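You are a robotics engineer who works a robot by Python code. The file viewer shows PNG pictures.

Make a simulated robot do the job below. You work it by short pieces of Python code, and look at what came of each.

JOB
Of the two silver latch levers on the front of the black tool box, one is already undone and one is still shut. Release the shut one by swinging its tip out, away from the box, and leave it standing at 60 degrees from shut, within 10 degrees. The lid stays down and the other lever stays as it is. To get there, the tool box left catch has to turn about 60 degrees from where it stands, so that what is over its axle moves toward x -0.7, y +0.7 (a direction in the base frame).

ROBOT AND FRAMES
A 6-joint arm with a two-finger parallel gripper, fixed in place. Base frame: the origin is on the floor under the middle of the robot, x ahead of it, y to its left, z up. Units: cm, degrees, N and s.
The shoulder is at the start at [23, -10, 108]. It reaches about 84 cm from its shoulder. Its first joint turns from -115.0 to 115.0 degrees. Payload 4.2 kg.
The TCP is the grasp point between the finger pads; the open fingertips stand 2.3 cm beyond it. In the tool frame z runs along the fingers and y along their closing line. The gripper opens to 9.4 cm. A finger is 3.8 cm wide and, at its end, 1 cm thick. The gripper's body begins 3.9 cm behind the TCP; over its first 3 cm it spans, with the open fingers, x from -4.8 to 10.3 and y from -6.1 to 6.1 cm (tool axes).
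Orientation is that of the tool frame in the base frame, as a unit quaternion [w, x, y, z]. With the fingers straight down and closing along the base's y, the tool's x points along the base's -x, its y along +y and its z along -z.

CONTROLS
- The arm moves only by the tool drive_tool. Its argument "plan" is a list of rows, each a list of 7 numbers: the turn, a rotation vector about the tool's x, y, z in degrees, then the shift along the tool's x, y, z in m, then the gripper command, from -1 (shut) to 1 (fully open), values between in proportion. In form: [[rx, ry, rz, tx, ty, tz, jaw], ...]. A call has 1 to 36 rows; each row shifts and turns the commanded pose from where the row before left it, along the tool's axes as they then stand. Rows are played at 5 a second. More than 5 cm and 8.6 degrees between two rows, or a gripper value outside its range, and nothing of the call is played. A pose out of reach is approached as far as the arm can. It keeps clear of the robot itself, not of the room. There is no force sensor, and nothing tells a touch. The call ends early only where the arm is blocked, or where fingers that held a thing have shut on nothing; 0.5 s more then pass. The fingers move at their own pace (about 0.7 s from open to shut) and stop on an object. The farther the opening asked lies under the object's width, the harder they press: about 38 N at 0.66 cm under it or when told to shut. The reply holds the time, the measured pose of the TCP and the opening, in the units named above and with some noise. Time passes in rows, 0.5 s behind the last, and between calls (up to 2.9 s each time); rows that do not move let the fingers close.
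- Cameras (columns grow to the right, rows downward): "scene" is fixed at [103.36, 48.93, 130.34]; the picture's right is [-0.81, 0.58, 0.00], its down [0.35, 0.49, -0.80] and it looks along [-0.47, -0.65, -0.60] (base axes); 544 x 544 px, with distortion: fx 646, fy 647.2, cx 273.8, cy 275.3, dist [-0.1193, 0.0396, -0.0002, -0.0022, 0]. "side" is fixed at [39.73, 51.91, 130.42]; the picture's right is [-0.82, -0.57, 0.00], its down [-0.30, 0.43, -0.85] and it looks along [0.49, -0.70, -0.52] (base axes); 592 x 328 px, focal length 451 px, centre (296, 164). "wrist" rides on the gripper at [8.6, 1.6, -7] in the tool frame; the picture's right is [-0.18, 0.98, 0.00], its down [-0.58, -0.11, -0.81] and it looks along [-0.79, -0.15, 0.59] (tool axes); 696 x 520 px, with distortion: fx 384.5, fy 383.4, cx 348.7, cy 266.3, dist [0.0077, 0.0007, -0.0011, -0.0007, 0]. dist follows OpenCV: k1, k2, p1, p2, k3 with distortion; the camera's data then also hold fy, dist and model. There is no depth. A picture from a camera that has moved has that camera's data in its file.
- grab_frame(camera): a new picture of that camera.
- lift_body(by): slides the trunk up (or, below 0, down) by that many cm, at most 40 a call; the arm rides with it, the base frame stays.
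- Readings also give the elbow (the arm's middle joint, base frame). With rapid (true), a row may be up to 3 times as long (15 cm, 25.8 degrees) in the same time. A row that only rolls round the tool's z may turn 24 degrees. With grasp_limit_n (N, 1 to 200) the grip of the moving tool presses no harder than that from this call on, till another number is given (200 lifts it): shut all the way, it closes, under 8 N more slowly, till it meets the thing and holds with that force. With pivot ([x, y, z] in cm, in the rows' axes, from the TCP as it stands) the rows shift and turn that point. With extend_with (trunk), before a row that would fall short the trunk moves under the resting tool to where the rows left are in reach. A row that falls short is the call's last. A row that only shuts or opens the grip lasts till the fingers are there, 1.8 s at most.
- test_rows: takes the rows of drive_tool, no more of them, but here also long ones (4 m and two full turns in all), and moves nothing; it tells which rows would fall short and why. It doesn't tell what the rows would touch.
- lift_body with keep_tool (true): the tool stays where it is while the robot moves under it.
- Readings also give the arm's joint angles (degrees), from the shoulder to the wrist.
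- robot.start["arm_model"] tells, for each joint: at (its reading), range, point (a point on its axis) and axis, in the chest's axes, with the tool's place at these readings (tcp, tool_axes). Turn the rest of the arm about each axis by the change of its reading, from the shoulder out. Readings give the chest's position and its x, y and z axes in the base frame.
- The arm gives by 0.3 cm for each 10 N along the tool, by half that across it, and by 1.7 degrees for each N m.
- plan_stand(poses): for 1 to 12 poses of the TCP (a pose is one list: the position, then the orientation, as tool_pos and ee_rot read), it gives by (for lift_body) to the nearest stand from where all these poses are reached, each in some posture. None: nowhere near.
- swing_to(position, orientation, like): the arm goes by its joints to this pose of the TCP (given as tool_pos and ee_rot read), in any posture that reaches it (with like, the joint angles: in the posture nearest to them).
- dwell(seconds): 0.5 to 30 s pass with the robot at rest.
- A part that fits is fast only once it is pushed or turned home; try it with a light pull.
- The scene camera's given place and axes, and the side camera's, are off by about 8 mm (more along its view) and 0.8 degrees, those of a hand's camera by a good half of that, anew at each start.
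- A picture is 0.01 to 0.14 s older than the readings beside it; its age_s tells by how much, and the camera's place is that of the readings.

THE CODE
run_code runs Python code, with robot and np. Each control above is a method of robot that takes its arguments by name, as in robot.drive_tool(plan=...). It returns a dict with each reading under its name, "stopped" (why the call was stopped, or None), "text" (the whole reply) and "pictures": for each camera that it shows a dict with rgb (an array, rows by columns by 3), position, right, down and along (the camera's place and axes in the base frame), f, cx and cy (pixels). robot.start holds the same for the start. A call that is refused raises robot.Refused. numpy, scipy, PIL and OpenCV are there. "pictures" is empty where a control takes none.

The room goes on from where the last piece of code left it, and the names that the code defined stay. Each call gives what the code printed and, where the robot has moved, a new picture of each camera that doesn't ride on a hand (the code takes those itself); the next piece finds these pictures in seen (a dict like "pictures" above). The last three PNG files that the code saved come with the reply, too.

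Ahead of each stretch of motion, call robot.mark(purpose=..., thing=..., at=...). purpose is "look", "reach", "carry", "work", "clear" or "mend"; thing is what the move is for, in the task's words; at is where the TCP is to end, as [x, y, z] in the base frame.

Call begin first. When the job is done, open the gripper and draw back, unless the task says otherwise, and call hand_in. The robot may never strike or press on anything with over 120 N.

Request:
begin()

```text
The code runs in /workdir/runs/start0.
clock: 0.0
tool_pos: [59.61, -9.19, 97.15]
ee_rot: [0.0, -0.001, 1.0, 0.0]
finger_gap: 9.39
joint angles: [-1.3, 22.4, 0.0, 124.7, 0.0, 32.9, 1.2]
elbow: [39.77, -9.69, 139.1]
trunk travel left (down, up): [-67.5, 31.5]
chest position: [22.98, -0.05, 107.95]
chest axes: [[1.0, 0.0004, -0.0001], [-0.0004, 1.0, 0.0001], [0.0001, -0.0001, 1.0]]
at 0 s; pictures: scene, side
```

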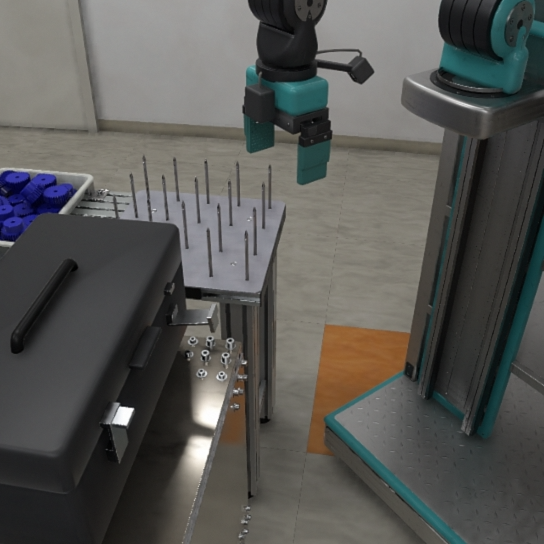

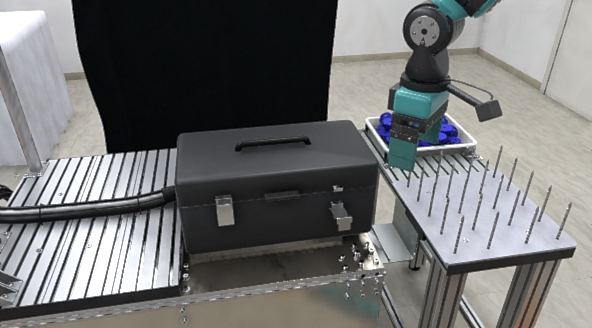

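```python
from PIL import Image
import cv2
print(robot.start.keys())
print(robot.start['text'])
print(robot.start['arm_model'])
P={}
for c in ['scene','side','wrist']:
    r=robot.grab_frame(camera=c)
    P[c]=r['pictures'][c]
    print(c,{k:v for k,v in P[c].items() if k!='rgb'})
def crop(p,box,s,name):
    im=Image.fromarray(p['rgb']).crop(box)
    im=im.resize((im.width*s,im.height*s),Image.BICUBIC); im.save(name)
crop(P['scene'],(70,270,250,490),5,'a.png')
crop(P['side'],(190,165,380,255),6,'b.png')
Image.fromarray(P['wrist']['rgb']).save('c.png')
```

```text
dict_keys(['stopped', 'text', 'clock', 'tool_pos', 'ee_rot', 'finger_gap', 'joint angles', 'elbow', 'trunk travel left (down, up)', 'chest position', 'chest axes', 'pictures', 'arm_model'])
clock: 0.0
tool_pos: [59.61, -9.19, 97.15]
ee_rot: [0.0, -0.001, 1.0, 0.0]
finger_gap: 9.39
joint angles: [-1.3, 22.4, 0.0, 124.7, 0.0, 32.9, 1.2]
elbow: [39.77, -9.69, 139.1]
trunk travel left (down, up): [-67.5, 31.5]
chest position: [22.98, -0.05, 107.95]
chest axes: [[1.0, 0.0004, -0.0001], [-0.0004, 1.0, 0.0001], [0.0001, -0.0001, 1.0]]
{'at': [-1.26, 22.39, 0.0, 124.69, 0.0, 32.93, 1.24], 'range': [[-112.0, 112.0], [-18.0, 155.0], [0.0, 0.0], [2.0, 147.0], [-84.0, 84.0], [-115.0, 115.0], [-172.0, 172.0]], 'point': [[-0.01, -9.99, -9.99], [-0.01, -9.99, 0.01], [3.99, -9.91, 9.71], [16.69, -9.62, 30.96], [32.48, -9.28, 13.29], [36.61, -9.19, 6.91], [36.61, -9.19, -0.09]], 'axis': [[0.0001, -0.0001, -1.0], [-0.022, 0.9998, -0.0001], [0.0, 0.0, 0.0], [-0.022, 0.9998, -0.0001], [-0.8392, -0.0185, -0.5436], [-0.0221, 0.9998, 0.0], [0.0, 0.0, -1.0]], 'slides': [False, False, False, False, False, False, False], 'tcp': [36.61, -9.19, -10.79], 'tool_axes': [[-1.0, -0.0005, 0.0], [-0.0005, 1.0, 0.0], [0.0, 0.0, -1.0]]}
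scene {'position': array([103.36,  48.93, 130.34]), 'right': array([-0.8123,  0.5832,  0.    ]), 'down': array([ 0.3489,  0.4859, -0.8013]), 'along': array([-0.4673, -0.6509, -0.5982]), 'f': 646.0, 'cx': 273.8, 'cy': 275.3, 'fy': 647.2, 'dist': array([-0.1193,  0.0396, -0.0002, -0.0022,  0.    ]), 'model': 'radial', 'age_s': 0.089}
side {'position': array([ 39.73,  51.91, 130.42]), 'right': array([-0.8219, -0.5697,  0.    ]), 'down': array([-0.2963,  0.4275, -0.8541]), 'along': array([ 0.4866, -0.702 , -0.5201]), 'f': 450.6, 'cx': 296.0, 'cy': 164.0, 'age_s': 0.085}
wrist {'position': array([ 51.02,  -7.54, 104.16]), 'right': array([0.1842, 0.9829, 0.0011]), 'down': array([ 0.5823, -0.1101,  0.8054]), 'along': array([ 0.7918, -0.1478, -0.5927]), 'f': 384.5, 'cx': 348.7, 'cy': 266.3, 'fy': 383.4, 'dist': array([ 0.0077,  0.0007, -0.0011, -0.0007,  0.    ]), 'model': 'radial', 'age_s': 0.039}
at 0 s; pictures: a.png, b.png, c.png
```

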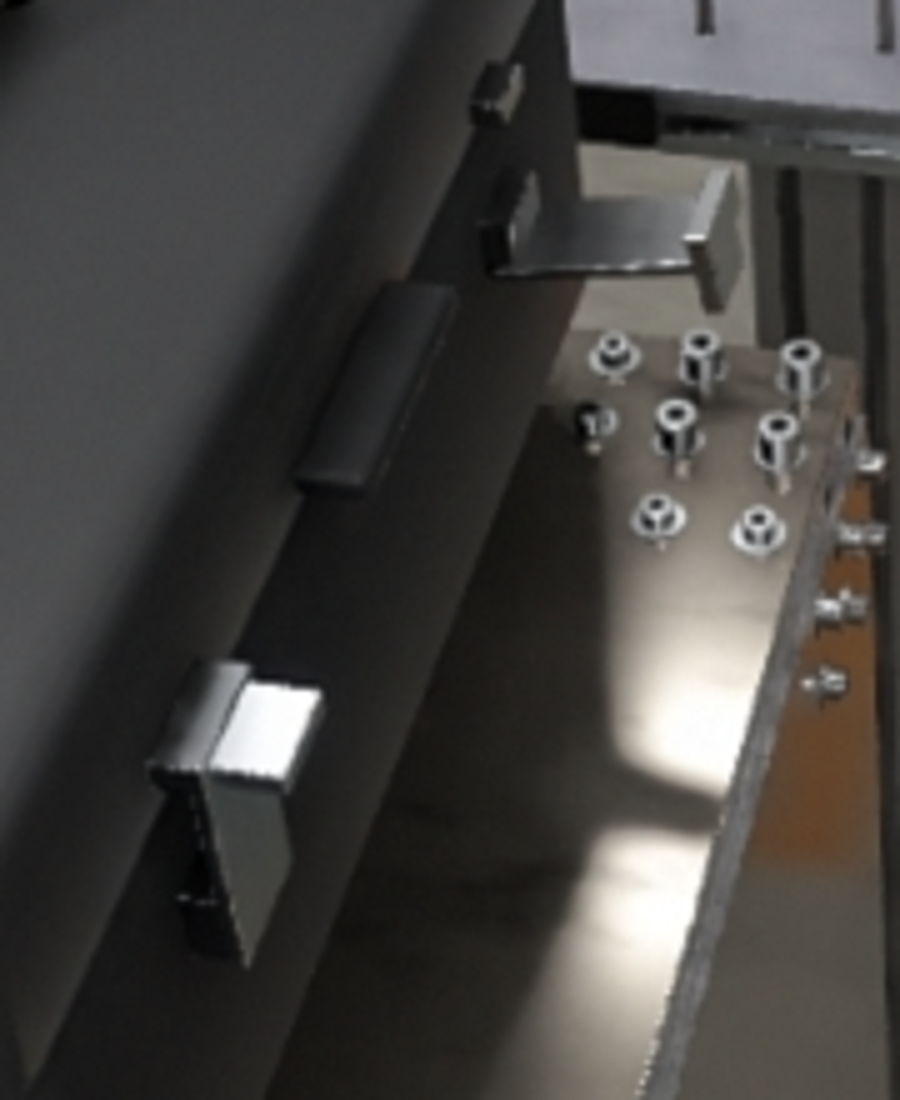

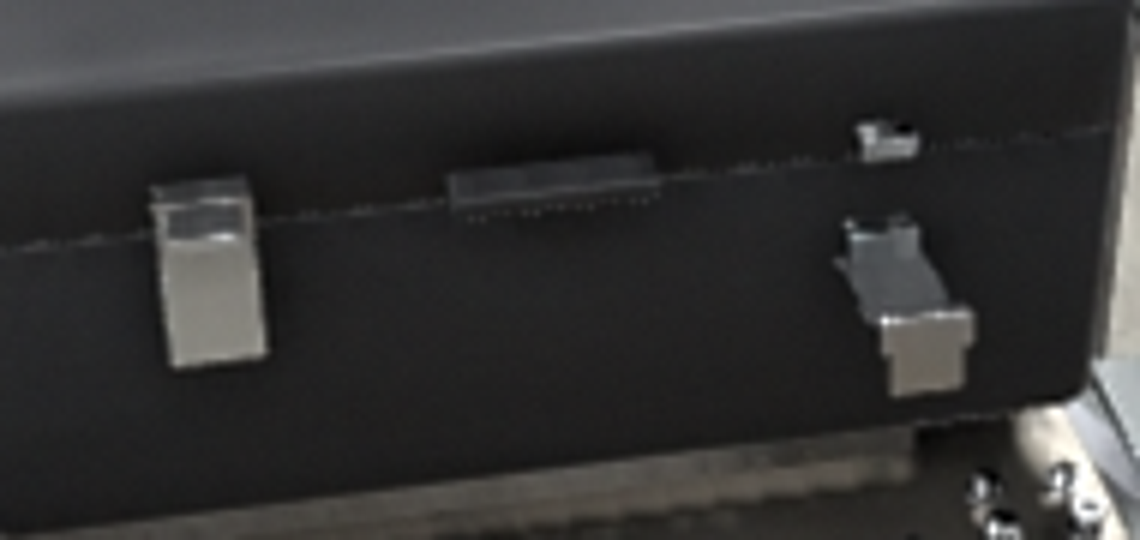

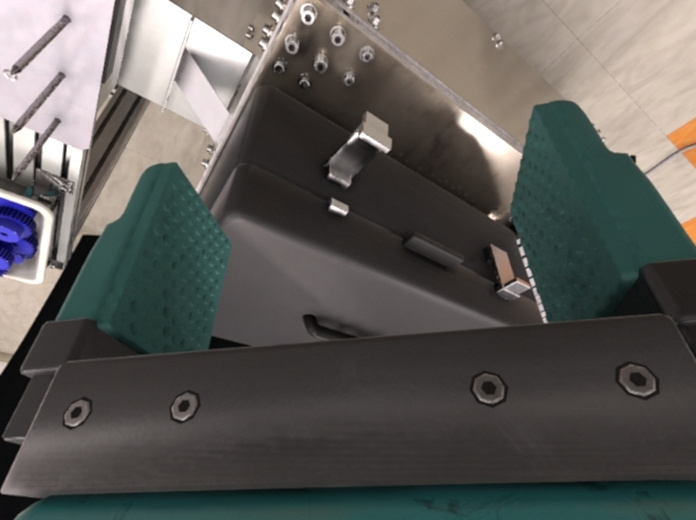

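```python
from PIL import ImageDraw
def avg(c,n=6):
    ims=[]
    for i in range(n):
        p=robot.grab_frame(camera=c)['pictures'][c]; ims.append(p['rgb'].astype(float))
    p=dict(p); p['rgb']=np.clip(np.mean(ims,0),0,255).astype(np.uint8); return p
for c in P: P[c]=avg(c)
def crop(p,box,s,name,gamma=0.7,grid=10,pts=None,lines=None):
    a=(255*(p['rgb']/255.)**gamma).astype(np.uint8)
    im=Image.fromarray(a).crop(box)
    im=im.resize((im.width*s,im.height*s),Image.BICUBIC)
    d=ImageDraw.Draw(im)
    f=lambda u,v:((u-box[0]+.5)*s,(v-box[1]+.5)*s)
    if grid:
        for u in range((box[0]//grid+1)*grid,box[2],grid):
            x,_=f(u,0); d.line([(x,0),(x,8)],fill=(255,255,0)); d.text((x+2,8),str(u),fill=(255,255,0))
            for v in range((box[1]//grid+1)*grid,box[3],grid):
                x,y=f(u,v); d.ellipse([x-1,y-1,x+1,y+1],fill=(255,255,0))
        for v in range((box[1]//grid+1)*grid,box[3],grid):
            _,y=f(0,v); d.line([(0,y),(8,y)],fill=(255,255,0)); d.text((10,y-4),str(v),fill=(255,255,0))
    if pts is not None:
        for q in pts:
            x,y=f(*q); d.ellipse([x-3,y-3,x+3,y+3],outline=(255,0,0))
    if lines is not None:
        for l in lines:
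            d.line([f(*l[0]),f(*l[1])],fill=l[2] if len(l)>2 else (255,0,0))
    im.save(name)
crop(P['scene'],(90,390,150,470),12,'a.png')
crop(P['side'],(205,185,245,235),18,'b.png')
crop(P['wrist'],(475,235,545,310),13,'c.png')
```

```text
at 0 s; pictures: a.png, b.png, c.png
```

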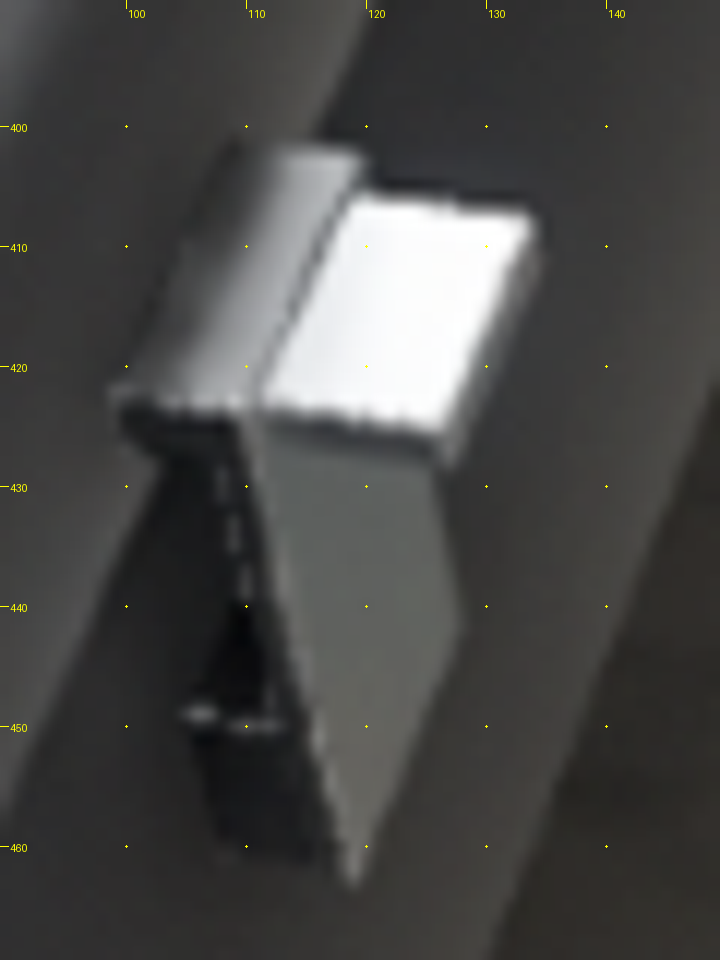

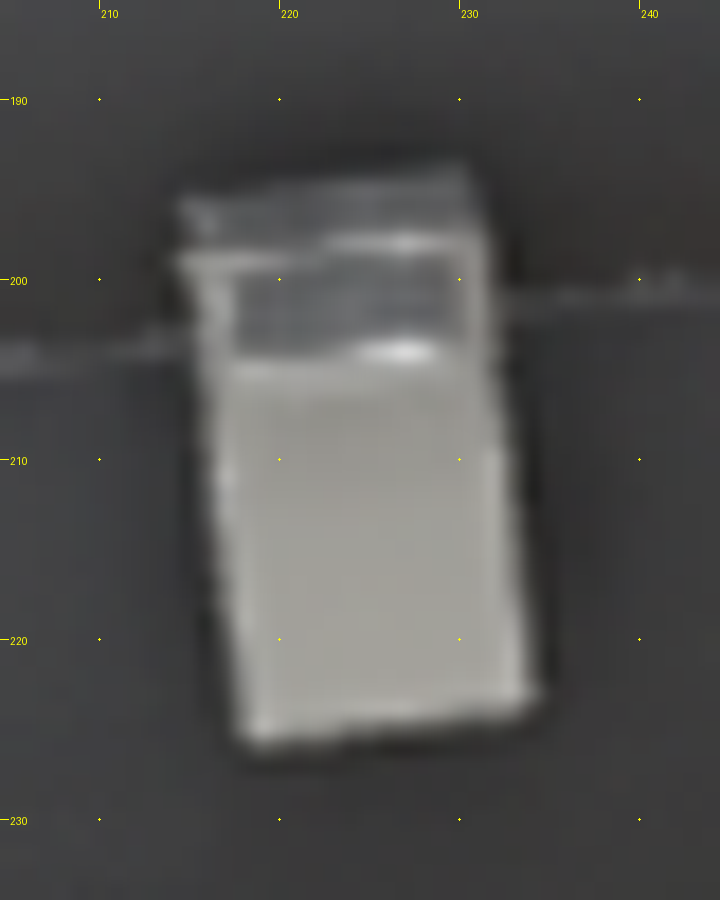

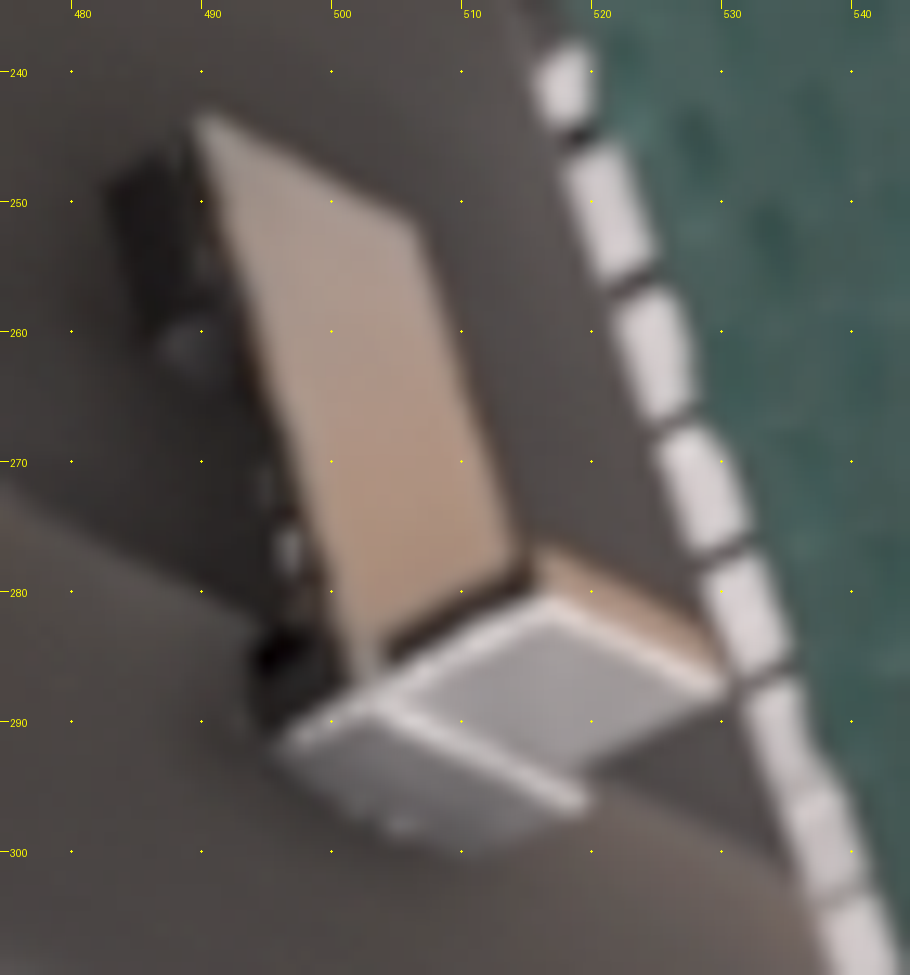

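```python
crop(P['scene'],(155,275,255,390),9,'a.png')
crop(P['side'],(320,178,390,275),10,'b.png')
crop(P['wrist'],(265,0,405,225),5,'c.png')
```

```text
at 0 s; pictures: a.png, b.png, c.png
```

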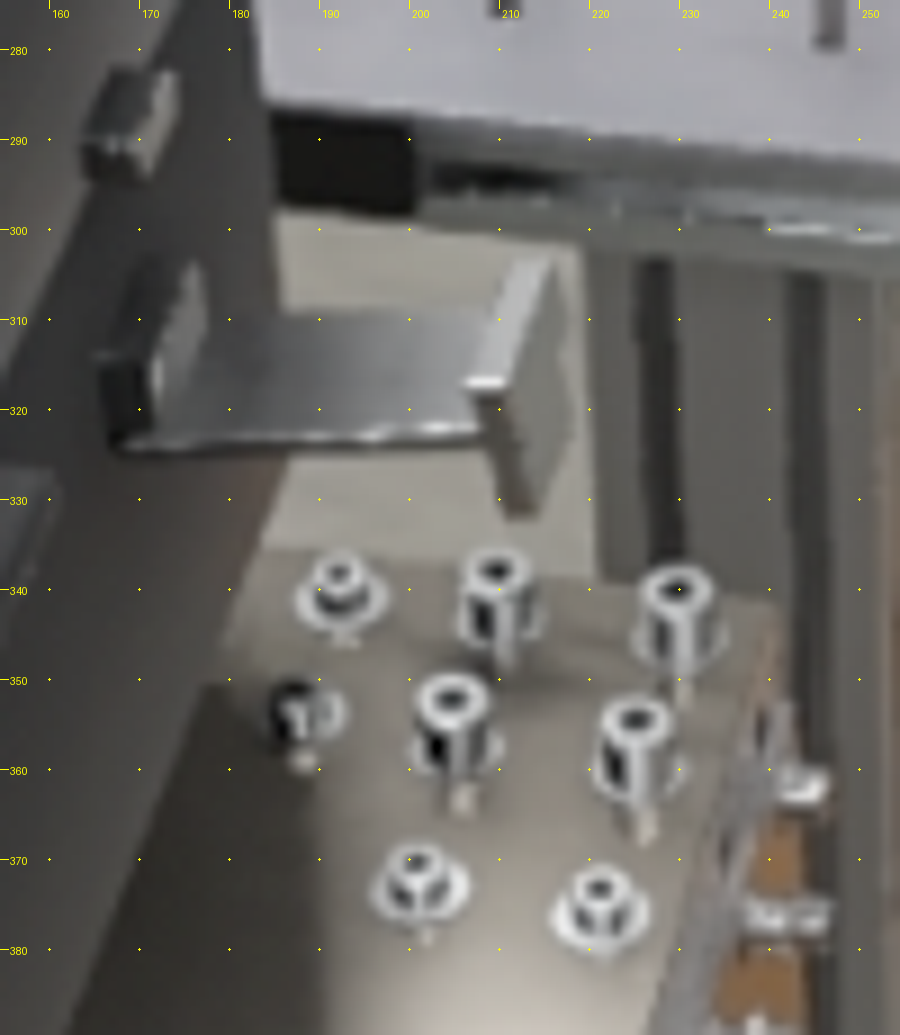

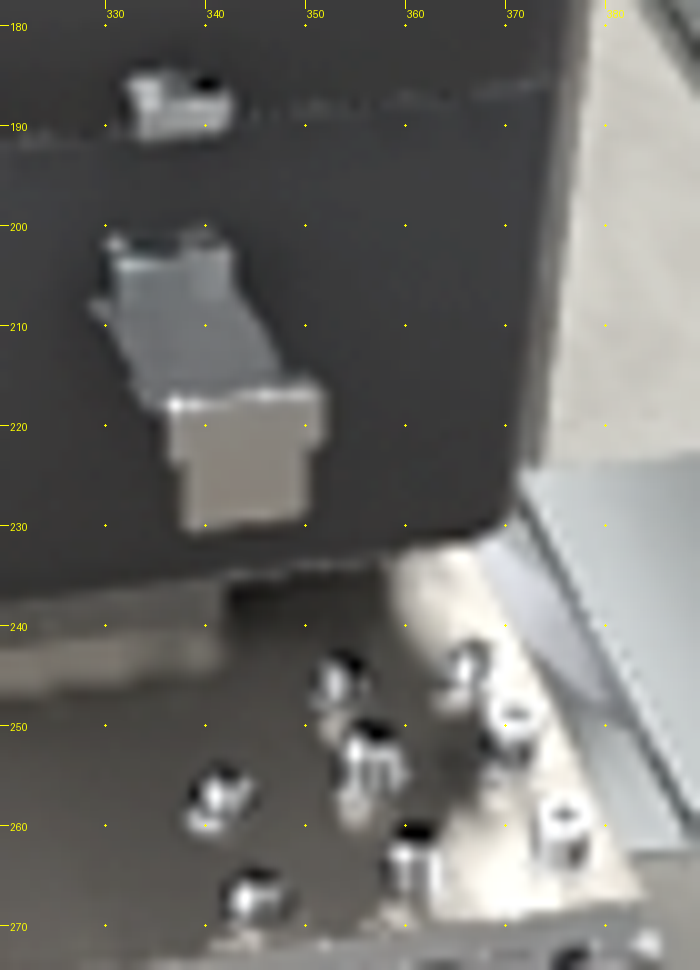

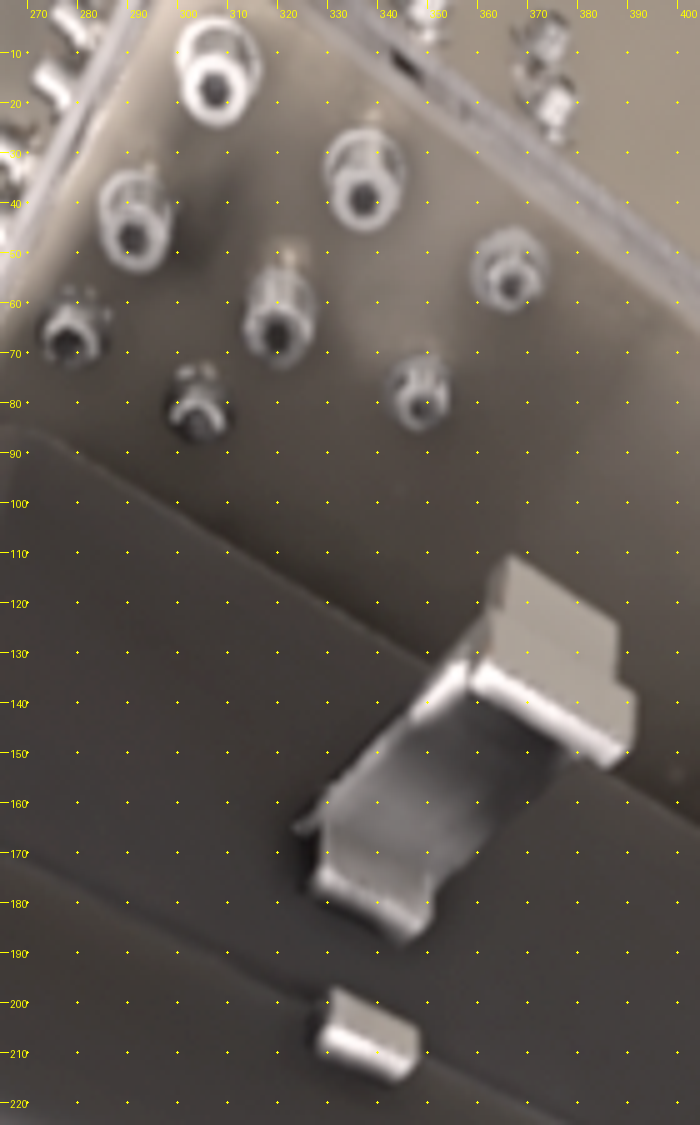

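```python
from scipy.spatial.transform import Rotation as R
from scipy.optimize import least_squares
np.set_printoptions(precision=2,suppress=True)
def proj(p,X,d=None):
    X=np.atleast_2d(X)
    M=np.array([p['right'],p['down'],p['along']]); 
    Y=(X-p['position'])@M.T
    if d is not None: Y=R.from_rotvec(np.radians(d[3:6])).apply(Y-d[:3])
    x=Y[:,0]/Y[:,2]; y=Y[:,1]/Y[:,2]
    if 'dist' in p:
        k1,k2,p1,p2,k3=p['dist']; r2=x*x+y*y; g=1+k1*r2+k2*r2**2+k3*r2**3
        x,y=x*g+2*p1*x*y+p2*(r2+2*x*x), y*g+p1*(r2+2*y*y)+2*p2*x*y
    return np.c_[p['f']*x+p['cx'],p.get('fy',p['f'])*y+p['cy']]
obs={
'botL':[(119.0,463.5),(217.8,226.2),(506.7,251.5)],
'botR':[(128.2,441.5),(234.6,223.8),(489.6,243.0)],
'tabL':[(126.3,425.3),(217.3,204.8),(530.5,287.5)],
'tabR':[(134,407.3),(230.5,203.5),(516.5,280.5)],
'hoL':[(110,423.8),(214.5,198.8),(520,296)],
'hoR':[(120,402.3),(231.3,197.5),(502.5,288)],
'hiL':[(98.7,422),(214.3,195.5),(512,300.5)],
'hiR':[(109,401),(230.3,193.6),(495.3,292)],
'b1':[(229.7,340),(376,258.8),(307.5,17.5)],
'b2':[(209.8,338),(371,248.8),(291,47)],
'b3':[(192,338.2),(366,243),(278,67.5)],
'b4':[(225.2,354.4),(361,260.5),(337.2,39.6)],
'b5':[(204.8,352.2),(356.7,250.5),(320,66.5)],
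'b6':[(221.2,373.2),(345.5,265),(366.8,56.6)],
'b7':[(200.8,370.3),(341.5,255),(348.8,81)],
'o_hiL':[(210.7,317.3),(336,218),(390,150)],
'o_hiR':[(216,303.3),(352,216.3),(361,131.5)],
'o_tabL':[(214.3,332.3),(337.8,231),(388,124.3)],
'o_tabR':[(218.5,321),(350.3,229),(366.3,110.5)],
}
cams=['scene','side','wrist']; names=list(obs)
sig={'scene':[.6,.6,1,.6,.6,.6],'side':[.6,.6,1,.6,.6,.6],'wrist':[.35,.35,.5,.35,.35,.35]}
def res(v):
    r=[]
    X=v[18:].reshape(-1,3)
    for i,c in enumerate(cams):
        d=v[6*i:6*i+6]
        r+=list((proj(P[c],X,d)-np.array([obs[n][i] for n in names])).ravel()/0.6)
        r+=list(d/np.array(sig[c]))
    return np.array(r)
v0=np.r_[np.zeros(18),np.tile([80,0,85.],len(names))]
s=least_squares(res,v0)
print(s.cost); print(s.x[:18].reshape(3,6))
X=dict(zip(names,s.x[18:].reshape(-1,3)))
C=np.linalg.inv(s.jac.T@s.jac); sd=np.sqrt(np.diag(C))[18:].reshape(-1,3)
for n,e in zip(names,sd): print(n,X[n],e)
D={c:s.x[6*i:6*i+6] for i,c in enumerate(cams)}
```

```text
12.593160595994195
[[-0.04 -0.69  0.35 -0.53 -0.62  0.3 ]
 [-0.34 -0.02 -0.78  0.18 -0.29 -0.04]
 [ 0.03 -0.15  0.32  0.22 -0.15  0.34]]
botL [90.75  4.74 74.77] [0.54 0.39 0.56]
botR [88.62  2.51 74.77] [0.53 0.39 0.56]
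tabL [89.45  5.62 80.92] [0.52 0.38 0.5 ]
tabR [87.74  3.9  80.92] [0.51 0.37 0.49]
hoL [90.78  4.72 81.13] [0.53 0.38 0.5 ]
hoR [88.68  2.58 81.09] [0.52 0.38 0.49]
hiL [91.61  3.95 81.17] [0.53 0.38 0.5 ]
hiR [89.53  1.87 81.12] [0.52 0.38 0.5 ]
b1 [ 65.09 -13.91  65.37] [0.46 0.45 0.75]
b2 [ 67.27 -16.12  65.29] [0.47 0.48 0.76]
b3 [ 69.22 -18.14  64.65] [0.49 0.5  0.77]
b4 [ 67.36 -11.65  65.39] [0.46 0.44 0.73]
b5 [ 69.53 -13.84  65.33] [0.48 0.45 0.73]
b6 [69.63 -9.17 64.85] [0.47 0.42 0.72]
b7 [ 71.73 -11.35  64.84] [0.48 0.44 0.72]
o_hiL [71.61 -7.8  77.14] [0.45 0.38 0.55]
o_hiR [69.45 -9.92 77.1 ] [0.45 0.39 0.57]
o_tabL [71.11 -7.78 74.27] [0.45 0.39 0.59]
o_tabR [69.44 -9.44 74.34] [0.45 0.39 0.6 ]
at 0 s; pictures: none, as the robot has not moved
```

```python
crop(P['scene'],(235,80,345,195),9,'a.png')
crop(P['side'],(378,100,448,180),12,'b.png')
crop(P['wrist'],(0,60,696,400),2,'c.png',grid=20)
```

```text
at 0 s; pictures: a.png, b.png, c.png
```

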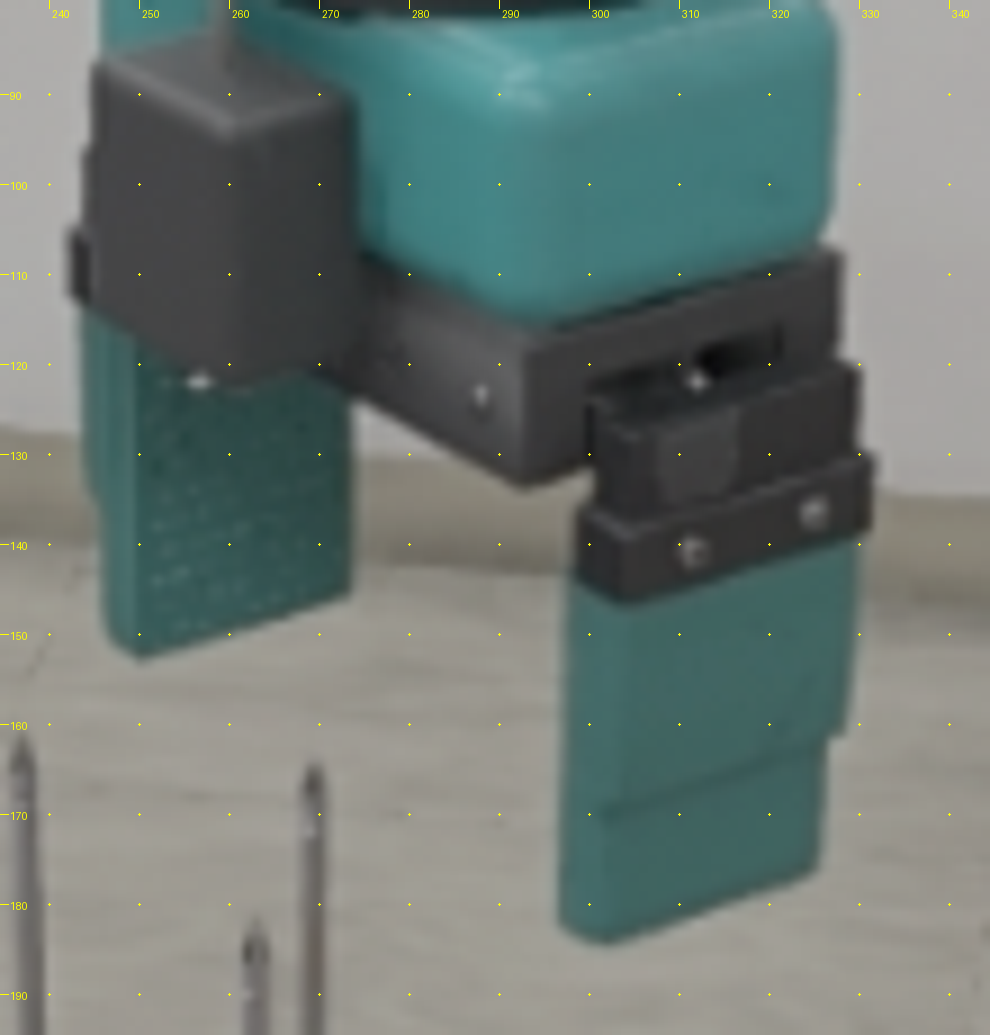

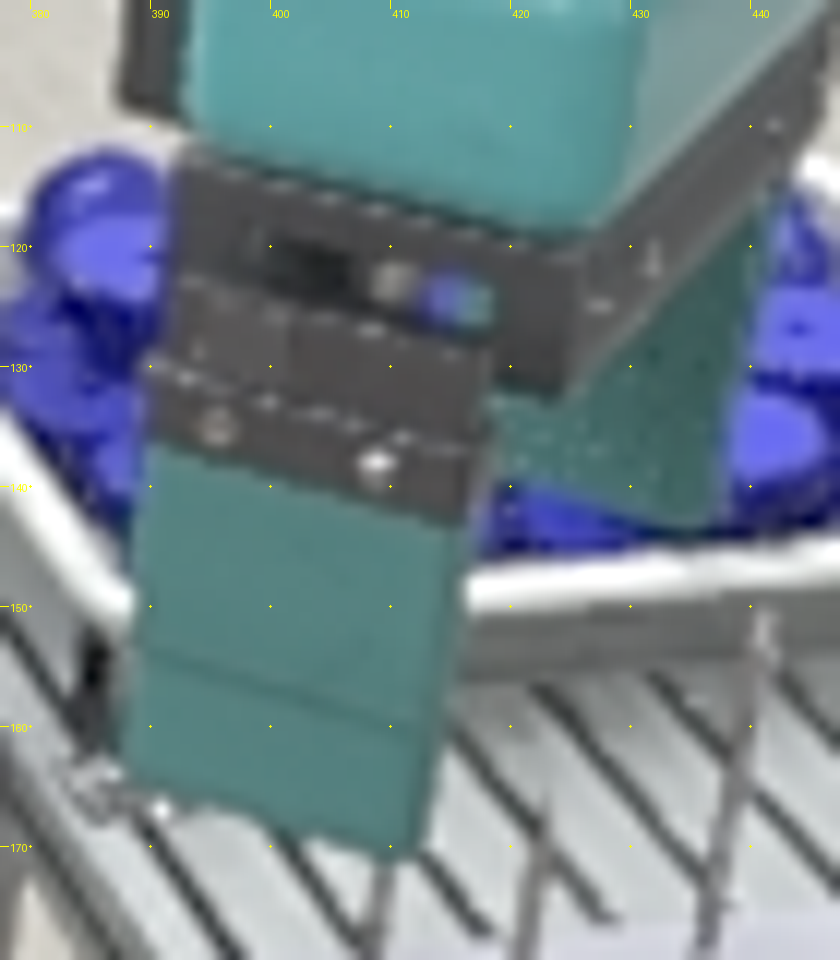

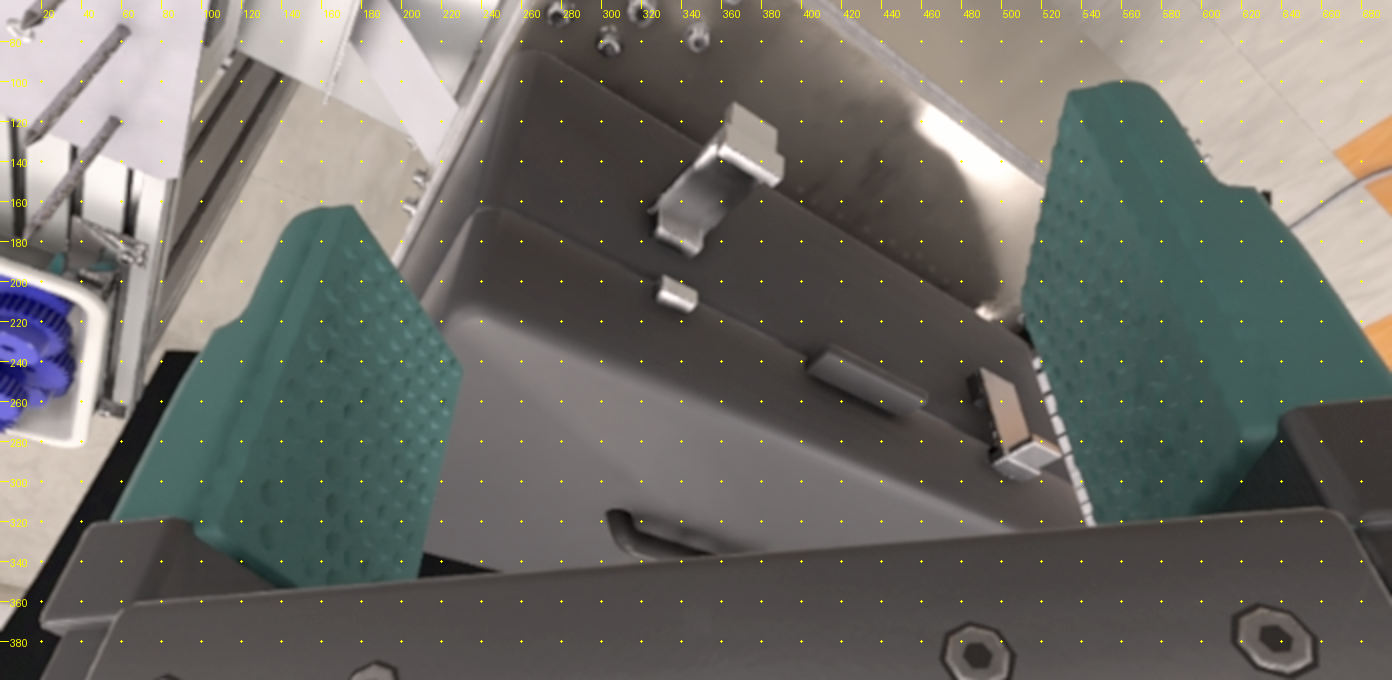

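```python
def Rq(q): return R.from_quat([q[1],q[2],q[3],q[0]])
def qR(r): x,y,z,w=r.as_quat(); return [w,x,y,z]
st=robot.start
T0=(np.array(st['tool_pos']),Rq(st['ee_rot']))
pn=['ox','oy','oz','yaw','hw','L','tw','tn','tz','hn','sep','an','az','ao','fn','sz','w','ft']
p0=dict(ox=89.7,oy=3.63,oz=81.1,yaw=45.5,hw=1.5,L=6.35,tw=1.2,tn=1.6,tz=-.2,hn=-1.15,sep=24,an=-.7,az=-5.5,ao=85,fn=-1.3,sz=-1.6,w=1.8,ft=.9)
def frame(m):
    a=np.radians(m['yaw']); t=np.array([np.cos(a),np.sin(a),0]); n=np.array([-np.sin(a),np.cos(a),0])
    return np.array([m['ox'],m['oy'],m['oz']]),t,n,np.array([0,0,1.])
def W(m,q):
    O,t,n,z=frame(m); return O+np.atleast_2d(q)@np.array([t,n,z])
def swing(m,q,ang):
    q=np.array(q,float); a=np.radians(ang); dn=q[1]-m['an']; dz=q[2]-m['az']
    return np.array([q[0],m['an']+dn*np.cos(a)+dz*np.sin(a),m['az']-dn*np.sin(a)+dz*np.cos(a)])
def lev(m):
    d={}
    for s_,k in((1,'L'),(-1,'R')):
        d['bot'+k]=[s_*m['hw'],0,-m['L']]; d['tab'+k]=[s_*m['tw'],m['tn'],m['tz']]
        d['ho'+k]=[s_*m['hw'],0,0]; d['hi'+k]=[s_*m['hw'],m['hn'],0]
    return d
bolts=[n for n in names if n[0]=='b' and n[1].isdigit()]
fobs=[('scene',(-1,-1,0),(250,153)),('wrist',(-1,-1,0),(231,244)),('scene',(1,-1,0),(273.8,145.7)),('wrist',(1,-1,0),(176,162)),('side',(1,-1,0),(437.5,144)),
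('scene',(-1,1,0),(296.5,182)),('wrist',(-1,1,0),(510,213)),('wrist',(1,1,0),(533.5,105)),('scene',(-1,1,1),(301.5,184.7)),('side',(-1,1,1),(387.5,165)),('scene',(1,1,1),(325.5,176.5)),('side',(1,1,1),(411.5,172))]
seam={'side':[(205,204.6),(243,200.7),(320,192.2),(374,186.3)],'scene':[(102.5,428),(90,457),(116,400),(120,390),(164,296.5),(155,317),(175,275)],'wrist':[(475,272),(494,282.5),(267,170.5),(327,200),(378,224)]}
def linedist(p,A,B,d,pts):
    s_=np.linspace(0,1,60)[:,None]; U=proj(p,A*(1-s_)+B*s_,d); out=[]
    for q in pts:
        i=min(max(np.argmin(np.linalg.norm(U-q,axis=1)),1),58); e=U[i+1]-U[i-1]; e/=np.linalg.norm(e); v=np.array(q)-U[i]
        out.append(e[0]*v[1]-e[1]*v[0])
    return np.array(out)
def res0(v):
    Dd={c:v[6*i:6*i+6] for i,c in enumerate(cams)}
    m=dict(zip(pn,v[18:18+len(pn)])); B=v[18+len(pn):18+len(pn)+21].reshape(-1,3)
    l=lev(m); Xs=[]
    for n in names:
        if n in l: Xs.append(W(m,l[n])[0])
        elif n[:2]=='o_': Xs.append(W(m,swing(m,l[n[2:]],m['ao'])-[m['sep'],0,0])[0])
        else: Xs.append(B[bolts.index(n)])
    r=[]
    for i,c in enumerate(cams):
        r+=list((proj(P[c],np.array(Xs),Dd[c])-np.array([obs[n][i] for n in names])).ravel()/0.6)
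        r+=list(Dd[c]/np.array(sig[c]))
        r+=list(linedist(P[c],W(m,[6,m['fn'],m['sz']]),W(m,[-33,m['fn'],m['sz']]),Dd[c],seam[c])/0.8)
    for c,(sx,sy,o),uv in fobs:
        q=T0[0]+T0[1].apply([sx*m['w'],sy*(4.7+o*m['ft']),2.3])
        r+=list((proj(P[c],q,Dd[c])[0]-uv)/(2.5 if c=='wrist' else .8))
    # foot of the open lever
    for c,k,uv in [('scene',1,(167,323.5)),('side',1,(328.5,207.8)),('wrist',-1,(323,165))]:
        q=W(m,swing(m,[k*m['hw'],-.25,-m['L']],m['ao'])-[m['sep'],0,0]); r+=list((proj(P[c],q,Dd[c])[0]-uv)/1.5)
    r+=[(m['w']-1.8)/.2,(m['ft']-.9)/.2]
    return np.array(r)
v0=np.r_[s.x[:18],[p0[k] for k in pn],np.array([X[b] for b in bolts]).ravel()]
s2=least_squares(res0,v0)
m=dict(zip(pn,s2.x[18:])); D={c:s2.x[6*i:6*i+6] for i,c in enumerate(cams)}
sd=np.sqrt(np.diag(np.linalg.inv(s2.jac.T@s2.jac)))
print(s2.cost,len(s2.fun)); print(D)
for k,e in zip(pn,sd[18:]): print(k,round(m[k],2),round(e,2))
print(s2.fun[-32:])
```

```text
27.438689948912273 180
{'scene': array([-0.18, -0.67,  0.5 , -0.43, -0.37,  0.05]), 'side': array([-0.34, -0.11,  0.36,  0.2 , -0.19, -0.02]), 'wrist': array([-0.23, -0.04,  1.09,  0.2 , -0.19,  0.36])}
ox 90.1 0.25
oy 3.23 0.16
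oz 80.9 0.2
yaw 45.12 0.26
hw 1.5 0.02
L 6.33 0.07
tw 1.19 0.03
tn 1.62 0.04
tz -0.18 0.04
hn -1.13 0.04
sep 22.29 0.16
an -0.58 0.1
az -5.57 0.08
ao 78.92 1.0
fn -1.44 0.1
sz -2.03 0.14
w 1.86 0.03
ft 0.97 0.1
[ 0.67  0.07  0.35  0.53  0.6   0.09 -0.36 -0.11 -1.68  0.01 -0.58 -0.33
 -0.28 -0.35 -0.22  0.21 -0.42  0.35  0.76 -0.27  0.38 -0.2   0.08  0.44
 -0.29  0.87 -0.04  0.06 -0.51 -0.23  0.29  0.35]
at 0 s; pictures: none, as the robot has not moved
```

```python
am=st['arm_model']; J=[0,1,3,4,5,6]
def fk(q,chest):
    p=np.array(am['tcp']); Rm=R.from_matrix(np.array(am['tool_axes']).T)
    for j,qq in reversed(list(zip(J,q))):
        r=R.from_rotvec(np.array(am['axis'][j])*np.radians(qq-am['at'][j])); c=np.array(am['point'][j])
        p=c+r.apply(p-c); Rm=r*Rm
    return p+chest,Rm
lo=np.array([am['range'][j][0] for j in J]); hi=np.array([am['range'][j][1] for j in J])
def ik(p,Rm,q0,chest):
    def f(q):
        a,b=fk(q,chest); return np.r_[a-p,np.degrees((b*Rm.inv()).as_rotvec())*.3]
    r=least_squares(f,np.clip(q0,lo+.01,hi-.01),bounds=(lo,hi)); return r.x,np.linalg.norm(r.fun)
def toolR(m,pitch):
    O,t,n,z=frame(m); a=np.radians(pitch)
    zz=-n*np.cos(a)-z*np.sin(a); xx=n*np.sin(a)-z*np.cos(a)
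    return R.from_matrix(np.array([xx,np.cross(zz,xx),zz]).T)
def grasp(m,pitch,cn,cz,ang=0):
    Rm=toolR(m,pitch-ang); c=W(m,swing(m,[0,cn,cz],ang))[0]
    return c-Rm.apply([-1.87,0,2.3]),Rm
q0=np.array([am['at'][j] for j in J]); ch=np.array(st['chest position'])
for dz in (0,-10,-20):
  for pitch in (45,55,65):
    q=q0
    for ang in (0,30,60):
        p,Rm=grasp(m,pitch,-.8,-.7,ang); q,e=ik(p,Rm,q,ch+[0,0,dz]); print(dz,pitch,ang,p,q.round(0),round(e,2))
for pitch in (45,55,65):
    print(robot.plan_stand(poses=[list(grasp(m,pitch,-.8,-.7,a)[0])+qR(grasp(m,pitch,-.8,-.7,a)[1]) for a in (0,20,40,62)])['text'])
```

```text
0 45 0 [88.57  4.75 80.5 ] [-28.  91.  28.  52.  31.  33.] 0.0
0 45 30 [87.    6.32 78.44] [-35. 106.  16.  69.   7.  32.] 1.69
0 45 60 [86.37  6.94 75.55] [-36. 118.   9.  75. -18.  33.] 6.04
0 55 0 [88.64  4.68 81.01] [-25.  87.  32.  44.  39.  36.] 0.0
0 55 30 [86.88  6.43 78.93] [-34. 102.  18.  66.  16.  31.] 0.72
0 55 60 [86.09  7.22 75.88] [-37. 115.  12.  74. -10.  34.] 4.55
0 65 0 [88.77  4.55 81.49] [-22.  87.  28.  37.  49.  36.] 0.0
0 65 30 [86.82  6.49 79.44] [-33.  98.  22.  62.  25.  32.] 0.0
0 65 60 [85.86  7.45 76.29] [-37. 111.  14.  72.  -1.  35.] 3.15
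-10 45 0 [88.57  4.75 80.5 ] [-28.  75.  43.  53.  32.  32.] 0.0
-10 45 30 [87.    6.32 78.44] [-36.  94.  25.  75.   9.  29.] 0.0
-10 45 60 [86.37  6.94 75.55] [-37. 111.   9.  81. -17.  28.] 3.17
-10 55 0 [88.64  4.68 81.01] [-26.  74.  41.  46.  42.  32.] 0.0
-10 55 30 [86.88  6.43 78.93] [-35.  84.  41.  67.  15.  35.] 0.0
-10 55 60 [86.09  7.22 75.88] [-38. 107.  12.  80.  -8.  28.] 1.95
-10 65 0 [88.77  4.55 81.49] [-23.  75.  34.  41.  54.  30.] 0.0
-10 65 30 [86.82  6.49 79.44] [-33.  78.  47.  60.  22.  36.] 0.0
-10 65 60 [85.86  7.45 76.29] [-38. 103.  15.  79.   1.  27.] 0.87
-20 45 0 [88.57  4.75 80.5 ] [-29.  69.  37.  60.  39.  20.] 0.0
-20 45 30 [87.    6.32 78.44] [-36.  76.  44.  74.   8.  30.] 0.0
-20 45 60 [86.37  6.94 75.55] [-37. 104.   5.  84. -17.  19.] 1.04
-20 55 0 [88.64  4.68 81.01] [-27.  71.  27.  60.  51.  14.] 0.26
-20 55 30 [86.88  6.43 78.93] [-35.  71.  47.  69.  17.  30.] 0.0
-20 55 60 [86.09  7.22 75.88] [-38. 100.   8.  84.  -7.  18.] 0.17
-20 65 0 [88.77  4.55 81.49] [-23.  69.  29.  51.  61.  18.] 0.81
-20 65 30 [86.82  6.49 79.44] [-33.  68.  48.  63.  26.  28.] 0.0
-20 65 60 [85.86  7.45 76.29] [-38.  85.  36.  81.   1.  30.] 0.0
by: None
by: None
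by: None
at 0 s; pictures: scene, side
```

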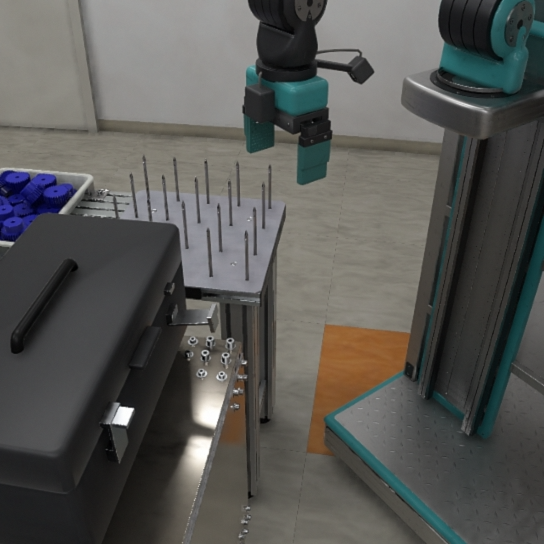

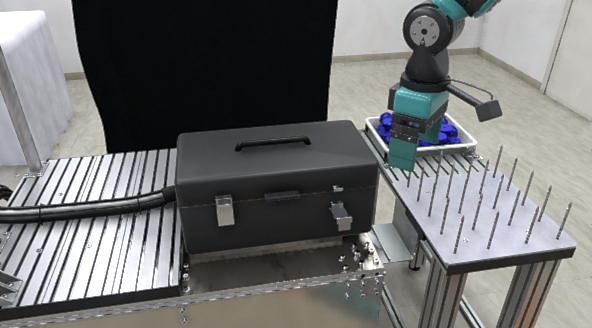

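```python
def margin(p,Rm,dz):
    c=ch+[0,0,dz]; sh=c+[0,-10,0]; w=p-Rm.apply([0,0,17.7]); u=(w-sh)/np.linalg.norm(w-sh)
    def f(v):
        a,b=fk(v[:6],c); return np.r_[(a-p-u*v[6])*5,np.degrees((b*Rm.inv()).as_rotvec())*3,(v[6]-15)*.1]
    r=least_squares(f,np.r_[-30,80,35,55,25,30,0],bounds=(np.r_[lo,-20],np.r_[hi,20])); return r.x[6]
pit=[0,10,20,30,40,50,60,70]
print(pit)
for dz in (0,-5,-10,-13,-16,-20):
    for ang in (0,60):
        print(dz,ang,np.array([margin(*grasp(m,pp+ang,-.8,-.7,ang),dz) for pp in pit]).round(1))
```

```text
[0, 10, 20, 30, 40, 50, 60, 70]
0 0 [-6.3 -4.1 -2.3 -0.9 -0.1  0.3  0.3 -0. ]
0 60 [-6.8 -4.3 -2.3 -0.7  0.5  1.2  1.6  1.5]
-5 0 [-4.2 -2.3 -0.8  0.2  0.8  0.9  0.7  0.2]
-5 60 [-4.7 -2.3 -0.6  0.7  1.6  2.   2.1  1.9]
-10 0 [-2.4 -0.8  0.3  1.   1.2  1.1  0.6 -0.1]
-10 60 [-2.5 -0.7  0.7  1.6  2.2  2.4  2.2  1.9]
-13 0 [-1.5 -0.1  0.8  1.3  1.3  1.   0.3 -0.4]
-13 60 [-1.4  0.1  1.3  2.   2.3  2.3  2.1  1.6]
-16 0 [-0.7  0.4  1.1  1.3  1.2  0.7 -0.1 -1. ]
-16 60 [-0.6  0.8  1.7  2.2  2.3  2.1  1.7  1.1]
-20 0 [ 0.1  0.9  1.3  1.2  0.8  0.  -1.  -2. ]
-20 60 [0.4 1.4 2.  2.2 2.1 1.6 1.  0.2]
at 0 s; pictures: none, as the robot has not moved
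```

```python
from scipy.spatial.transform import Slerp
def rows(cur,poses,jaws):
    out=[]; p,Rm=cur
    for (p2,R2),j in zip(poses,jaws):
        out.append([float(x) for x in np.r_[np.degrees((Rm.inv()*R2).as_rotvec()),Rm.inv().apply(p2-p)/100,j]]); p,Rm=p2,R2
    return out
def ease(n):
    u=np.arange(1,n+1)/n; return u*u*(3-2*u)
def line(a,b,n):
    sl=Slerp([0,1],R.concatenate([a[1],b[1]])); return [(a[0]+(b[0]-a[0])*u,sl(min(u,1))) for u in ease(n)]
jaw=lambda g:g/9.4*2-1
for p1,p2 in ((45,20),(45,25),(40,25),(50,15),(40,30)):
    ps=[grasp(m,p1+a-(p1-p2)*a/60,.3,-.4,a) for a in (0,20,40,60)]
    print(p1,p2,robot.plan_stand(poses=[list(p)+qR(r) for p,r in ps])['text'],[round(margin(*x,-12),1) for x in ps],[ik(*x,[-30,80,40,55,25,30],ch+[0,0,-12])[0].round(0) for x in ps[::3]])
g=grasp(m,45,.3,-.4)
pre=(g[0]-g[1].apply([0,0,4.0]),g[1])
high=(pre[0]+[0,0,12],pre[1])
print(g[0],pre[0],high[0])
path=line(T0,high,14)
pl=rows(T0,path,[1+(jaw(6)-1)*u for u in ease(14)])
print(np.array(pl))
print(robot.test_rows(plan=pl)['text'])
```

```text
45 20 by: -20.0 [np.float64(1.5), np.float64(2.0), np.float64(1.9), np.float64(1.0)] [array([-29.,  72.,  46.,  53.,  32.,  33.]), array([-38.,  87.,  39.,  72.,  12.,  36.])]
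45 25 by: -20.0 [np.float64(1.5), np.float64(2.0), np.float64(2.0), np.float64(1.5)] [array([-29.,  72.,  46.,  53.,  32.,  33.]), array([-37.,  83.,  44.,  69.,  15.,  38.])]
40 25 by: -20.0 [np.float64(1.6), np.float64(2.0), np.float64(2.0), np.float64(1.5)] [array([-31.,  73.,  46.,  57.,  28.,  33.]), array([-37.,  83.,  44.,  69.,  15.,  38.])]
50 15 by: -20.0 [np.float64(1.4), np.float64(2.0), np.float64(1.7), np.float64(0.4)] [array([-28.,  71.,  45.,  50.,  37.,  32.]), array([-38.,  92.,  31.,  76.,   9.,  33.])]
40 30 by: -20.0 [np.float64(1.6), np.float64(2.0), np.float64(2.1), np.float64(1.9)] [array([-31.,  73.,  46.,  57.,  28.,  33.]), array([-36.,  79.,  48.,  65.,  19.,  39.])]
[87.79  5.53 80.8 ] [85.79  7.52 83.63] [85.79  7.52 95.63]
[[ 0.26 -0.62  0.62 -0.    0.    0.    0.99]
 [ 0.72 -1.74  1.74 -0.01  0.01  0.    0.96]
 [ 1.11 -2.67  2.67 -0.02  0.01  0.    0.91]
 [ 1.42 -3.42  3.42 -0.02  0.02  0.    0.86]
 [ 1.65 -3.98  3.98 -0.02  0.02  0.    0.79]
 [ 1.8  -4.35  4.35 -0.02  0.02  0.01  0.72]
 [ 1.88 -4.53  4.53 -0.02  0.03  0.01  0.64]
 [ 1.88 -4.53  4.53 -0.02  0.03  0.01  0.56]
 [ 1.8  -4.35  4.35 -0.01  0.03  0.01  0.49]
 [ 1.65 -3.98  3.98 -0.01  0.03  0.01  0.42]
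 [ 1.42 -3.42  3.42 -0.01  0.02  0.01  0.36]
 [ 1.11 -2.67  2.67 -0.    0.02  0.    0.32]
 [ 0.72 -1.74  1.74 -0.    0.01  0.    0.29]
 [ 0.26 -0.62  0.62 -0.    0.    0.    0.28]]
every row is in reach
at 0 s; pictures: scene, side
```

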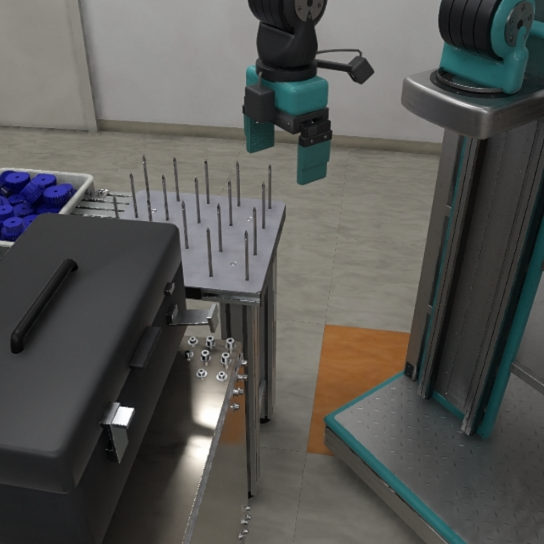

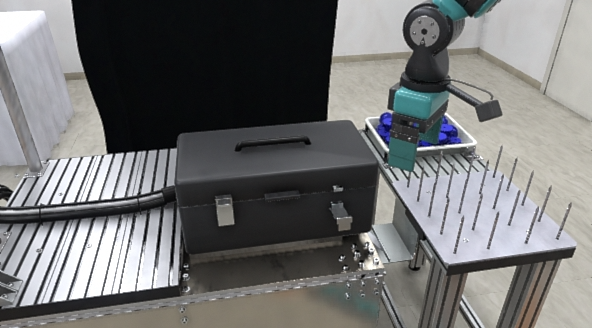

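```python
for dz in (12,14,16,18,20):
    for p1,p2 in ((45,15),(45,20)):
        up=np.array([0,0,dz])
        ps=[pre]+[grasp(m,p1,-.5,-.4,0)]+[grasp(m,p1+a-(p1-p2)*a/60,.3,-.4,a) for a in range(0,66,5)]
        ps=[(p+up,r) for p,r in ps]
        print(dz,p1,p2,robot.test_rows(plan=rows(T0,ps,[0]*len(ps)))['text'],[round(margin(*x,0),1) for x in (ps[0],ps[2],ps[-2])])
# lid top and front edge, for clearance
def tri(ob):
    r=least_squares(lambda x:np.concatenate([proj(P[c],x,D[c])[0]-uv for c,uv in ob.items()]),[80,0,85]); return r.x,r.fun
O,t,n,z=frame(m)
x,e=tri({'scene':(70,262),'side':(308,138.5),'wrist':(308,319)}); print(x,e,(x-O)@np.array([t,n,z]).T)
```

```text
12 45 15 every row is in reach [np.float64(2.1), np.float64(1.5), np.float64(0.4)]
12 45 20 every row is in reach [np.float64(2.1), np.float64(1.5), np.float64(1.0)]
14 45 15 every row is in reach [np.float64(1.9), np.float64(1.4), np.float64(0.9)]
14 45 20 every row is in reach [np.float64(1.9), np.float64(1.4), np.float64(1.4)]
16 45 15 every row is in reach [np.float64(1.6), np.float64(1.2), np.float64(1.2)]
16 45 20 every row is in reach [np.float64(1.6), np.float64(1.2), np.float64(1.7)]
18 45 15 every row is in reach [np.float64(1.2), np.float64(1.0), np.float64(1.6)]
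18 45 20 every row is in reach [np.float64(1.2), np.float64(1.0), np.float64(1.9)]
20 45 15 every row is in reach [np.float64(0.8), np.float64(0.7), np.float64(1.8)]
20 45 20 every row is in reach [np.float64(0.8), np.float64(0.7), np.float64(2.1)]
[ 85.33 -18.34  85.  ] [ 1.27  1.86  0.18  1.86 -1.26  2.41] [-18.65 -11.85   4.1 ]
at 0 s; pictures: scene, side
```

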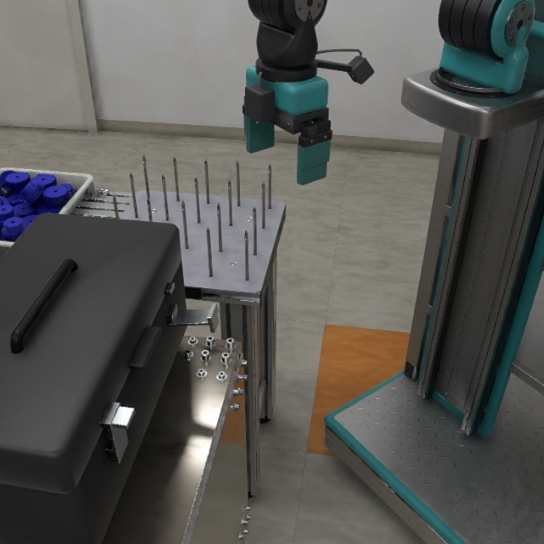

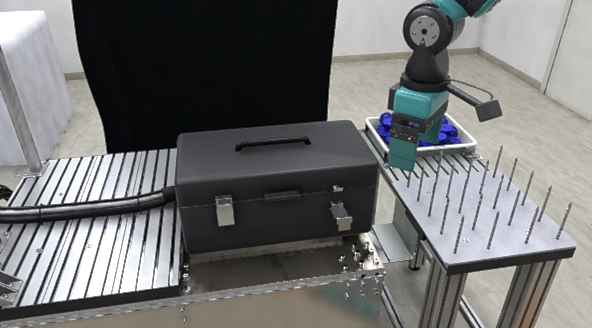

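```python
high=(pre[0]+[0,0,14],pre[1])
pl=rows(T0,line(T0,high,14),[1+(jaw(6)-1)*u for u in ease(14)])
robot.mark(purpose='reach',thing='shut (left) latch lever of the tool box',at=[float(x) for x in pre[0]])
r=robot.drive_tool(plan=pl); print(r['text'])
def pose(r): return (np.array(r['tool_pos']),Rq(r['ee_rot']))
T1=pose(r); r1=r
print(high[0],T1[0]-high[0],np.degrees((high[1].inv()*T1[1]).as_rotvec()))
P1={c:avg(c,4) for c in cams}
l=lev(m)
crop(P1['wrist'],(0,0,696,520),1,'c.png',grid=0,pts=proj(P1['wrist'],W(m,list(l.values())),D['wrist']))
```

```text
clock: 3.3
tool_pos: [85.88, 7.39, 97.53]
ee_rot: [0.353, 0.353, 0.854, -0.146]
finger_gap: 6.15
joint angles: [-31.9, 65.4, 0.0, 51.2, 56.2, 34.2, 31.8]
elbow: [51.22, 7.5, 119.29]
joints allow a turn about the tool's z of: [140.0, -200.0]
trunk travel left (down, up): [-67.5, 31.5]
chest position: [22.97, -0.05, 107.95]
chest axes: [[1.0, 0.0, -0.0001], [0.0, 1.0, 0.0], [0.0001, 0.0, 1.0]]
[85.79  7.52 97.63] [ 0.09 -0.13 -0.1 ] [0.03 0.08 0.02]
at 3 s; pictures: scene, side, c.png
```

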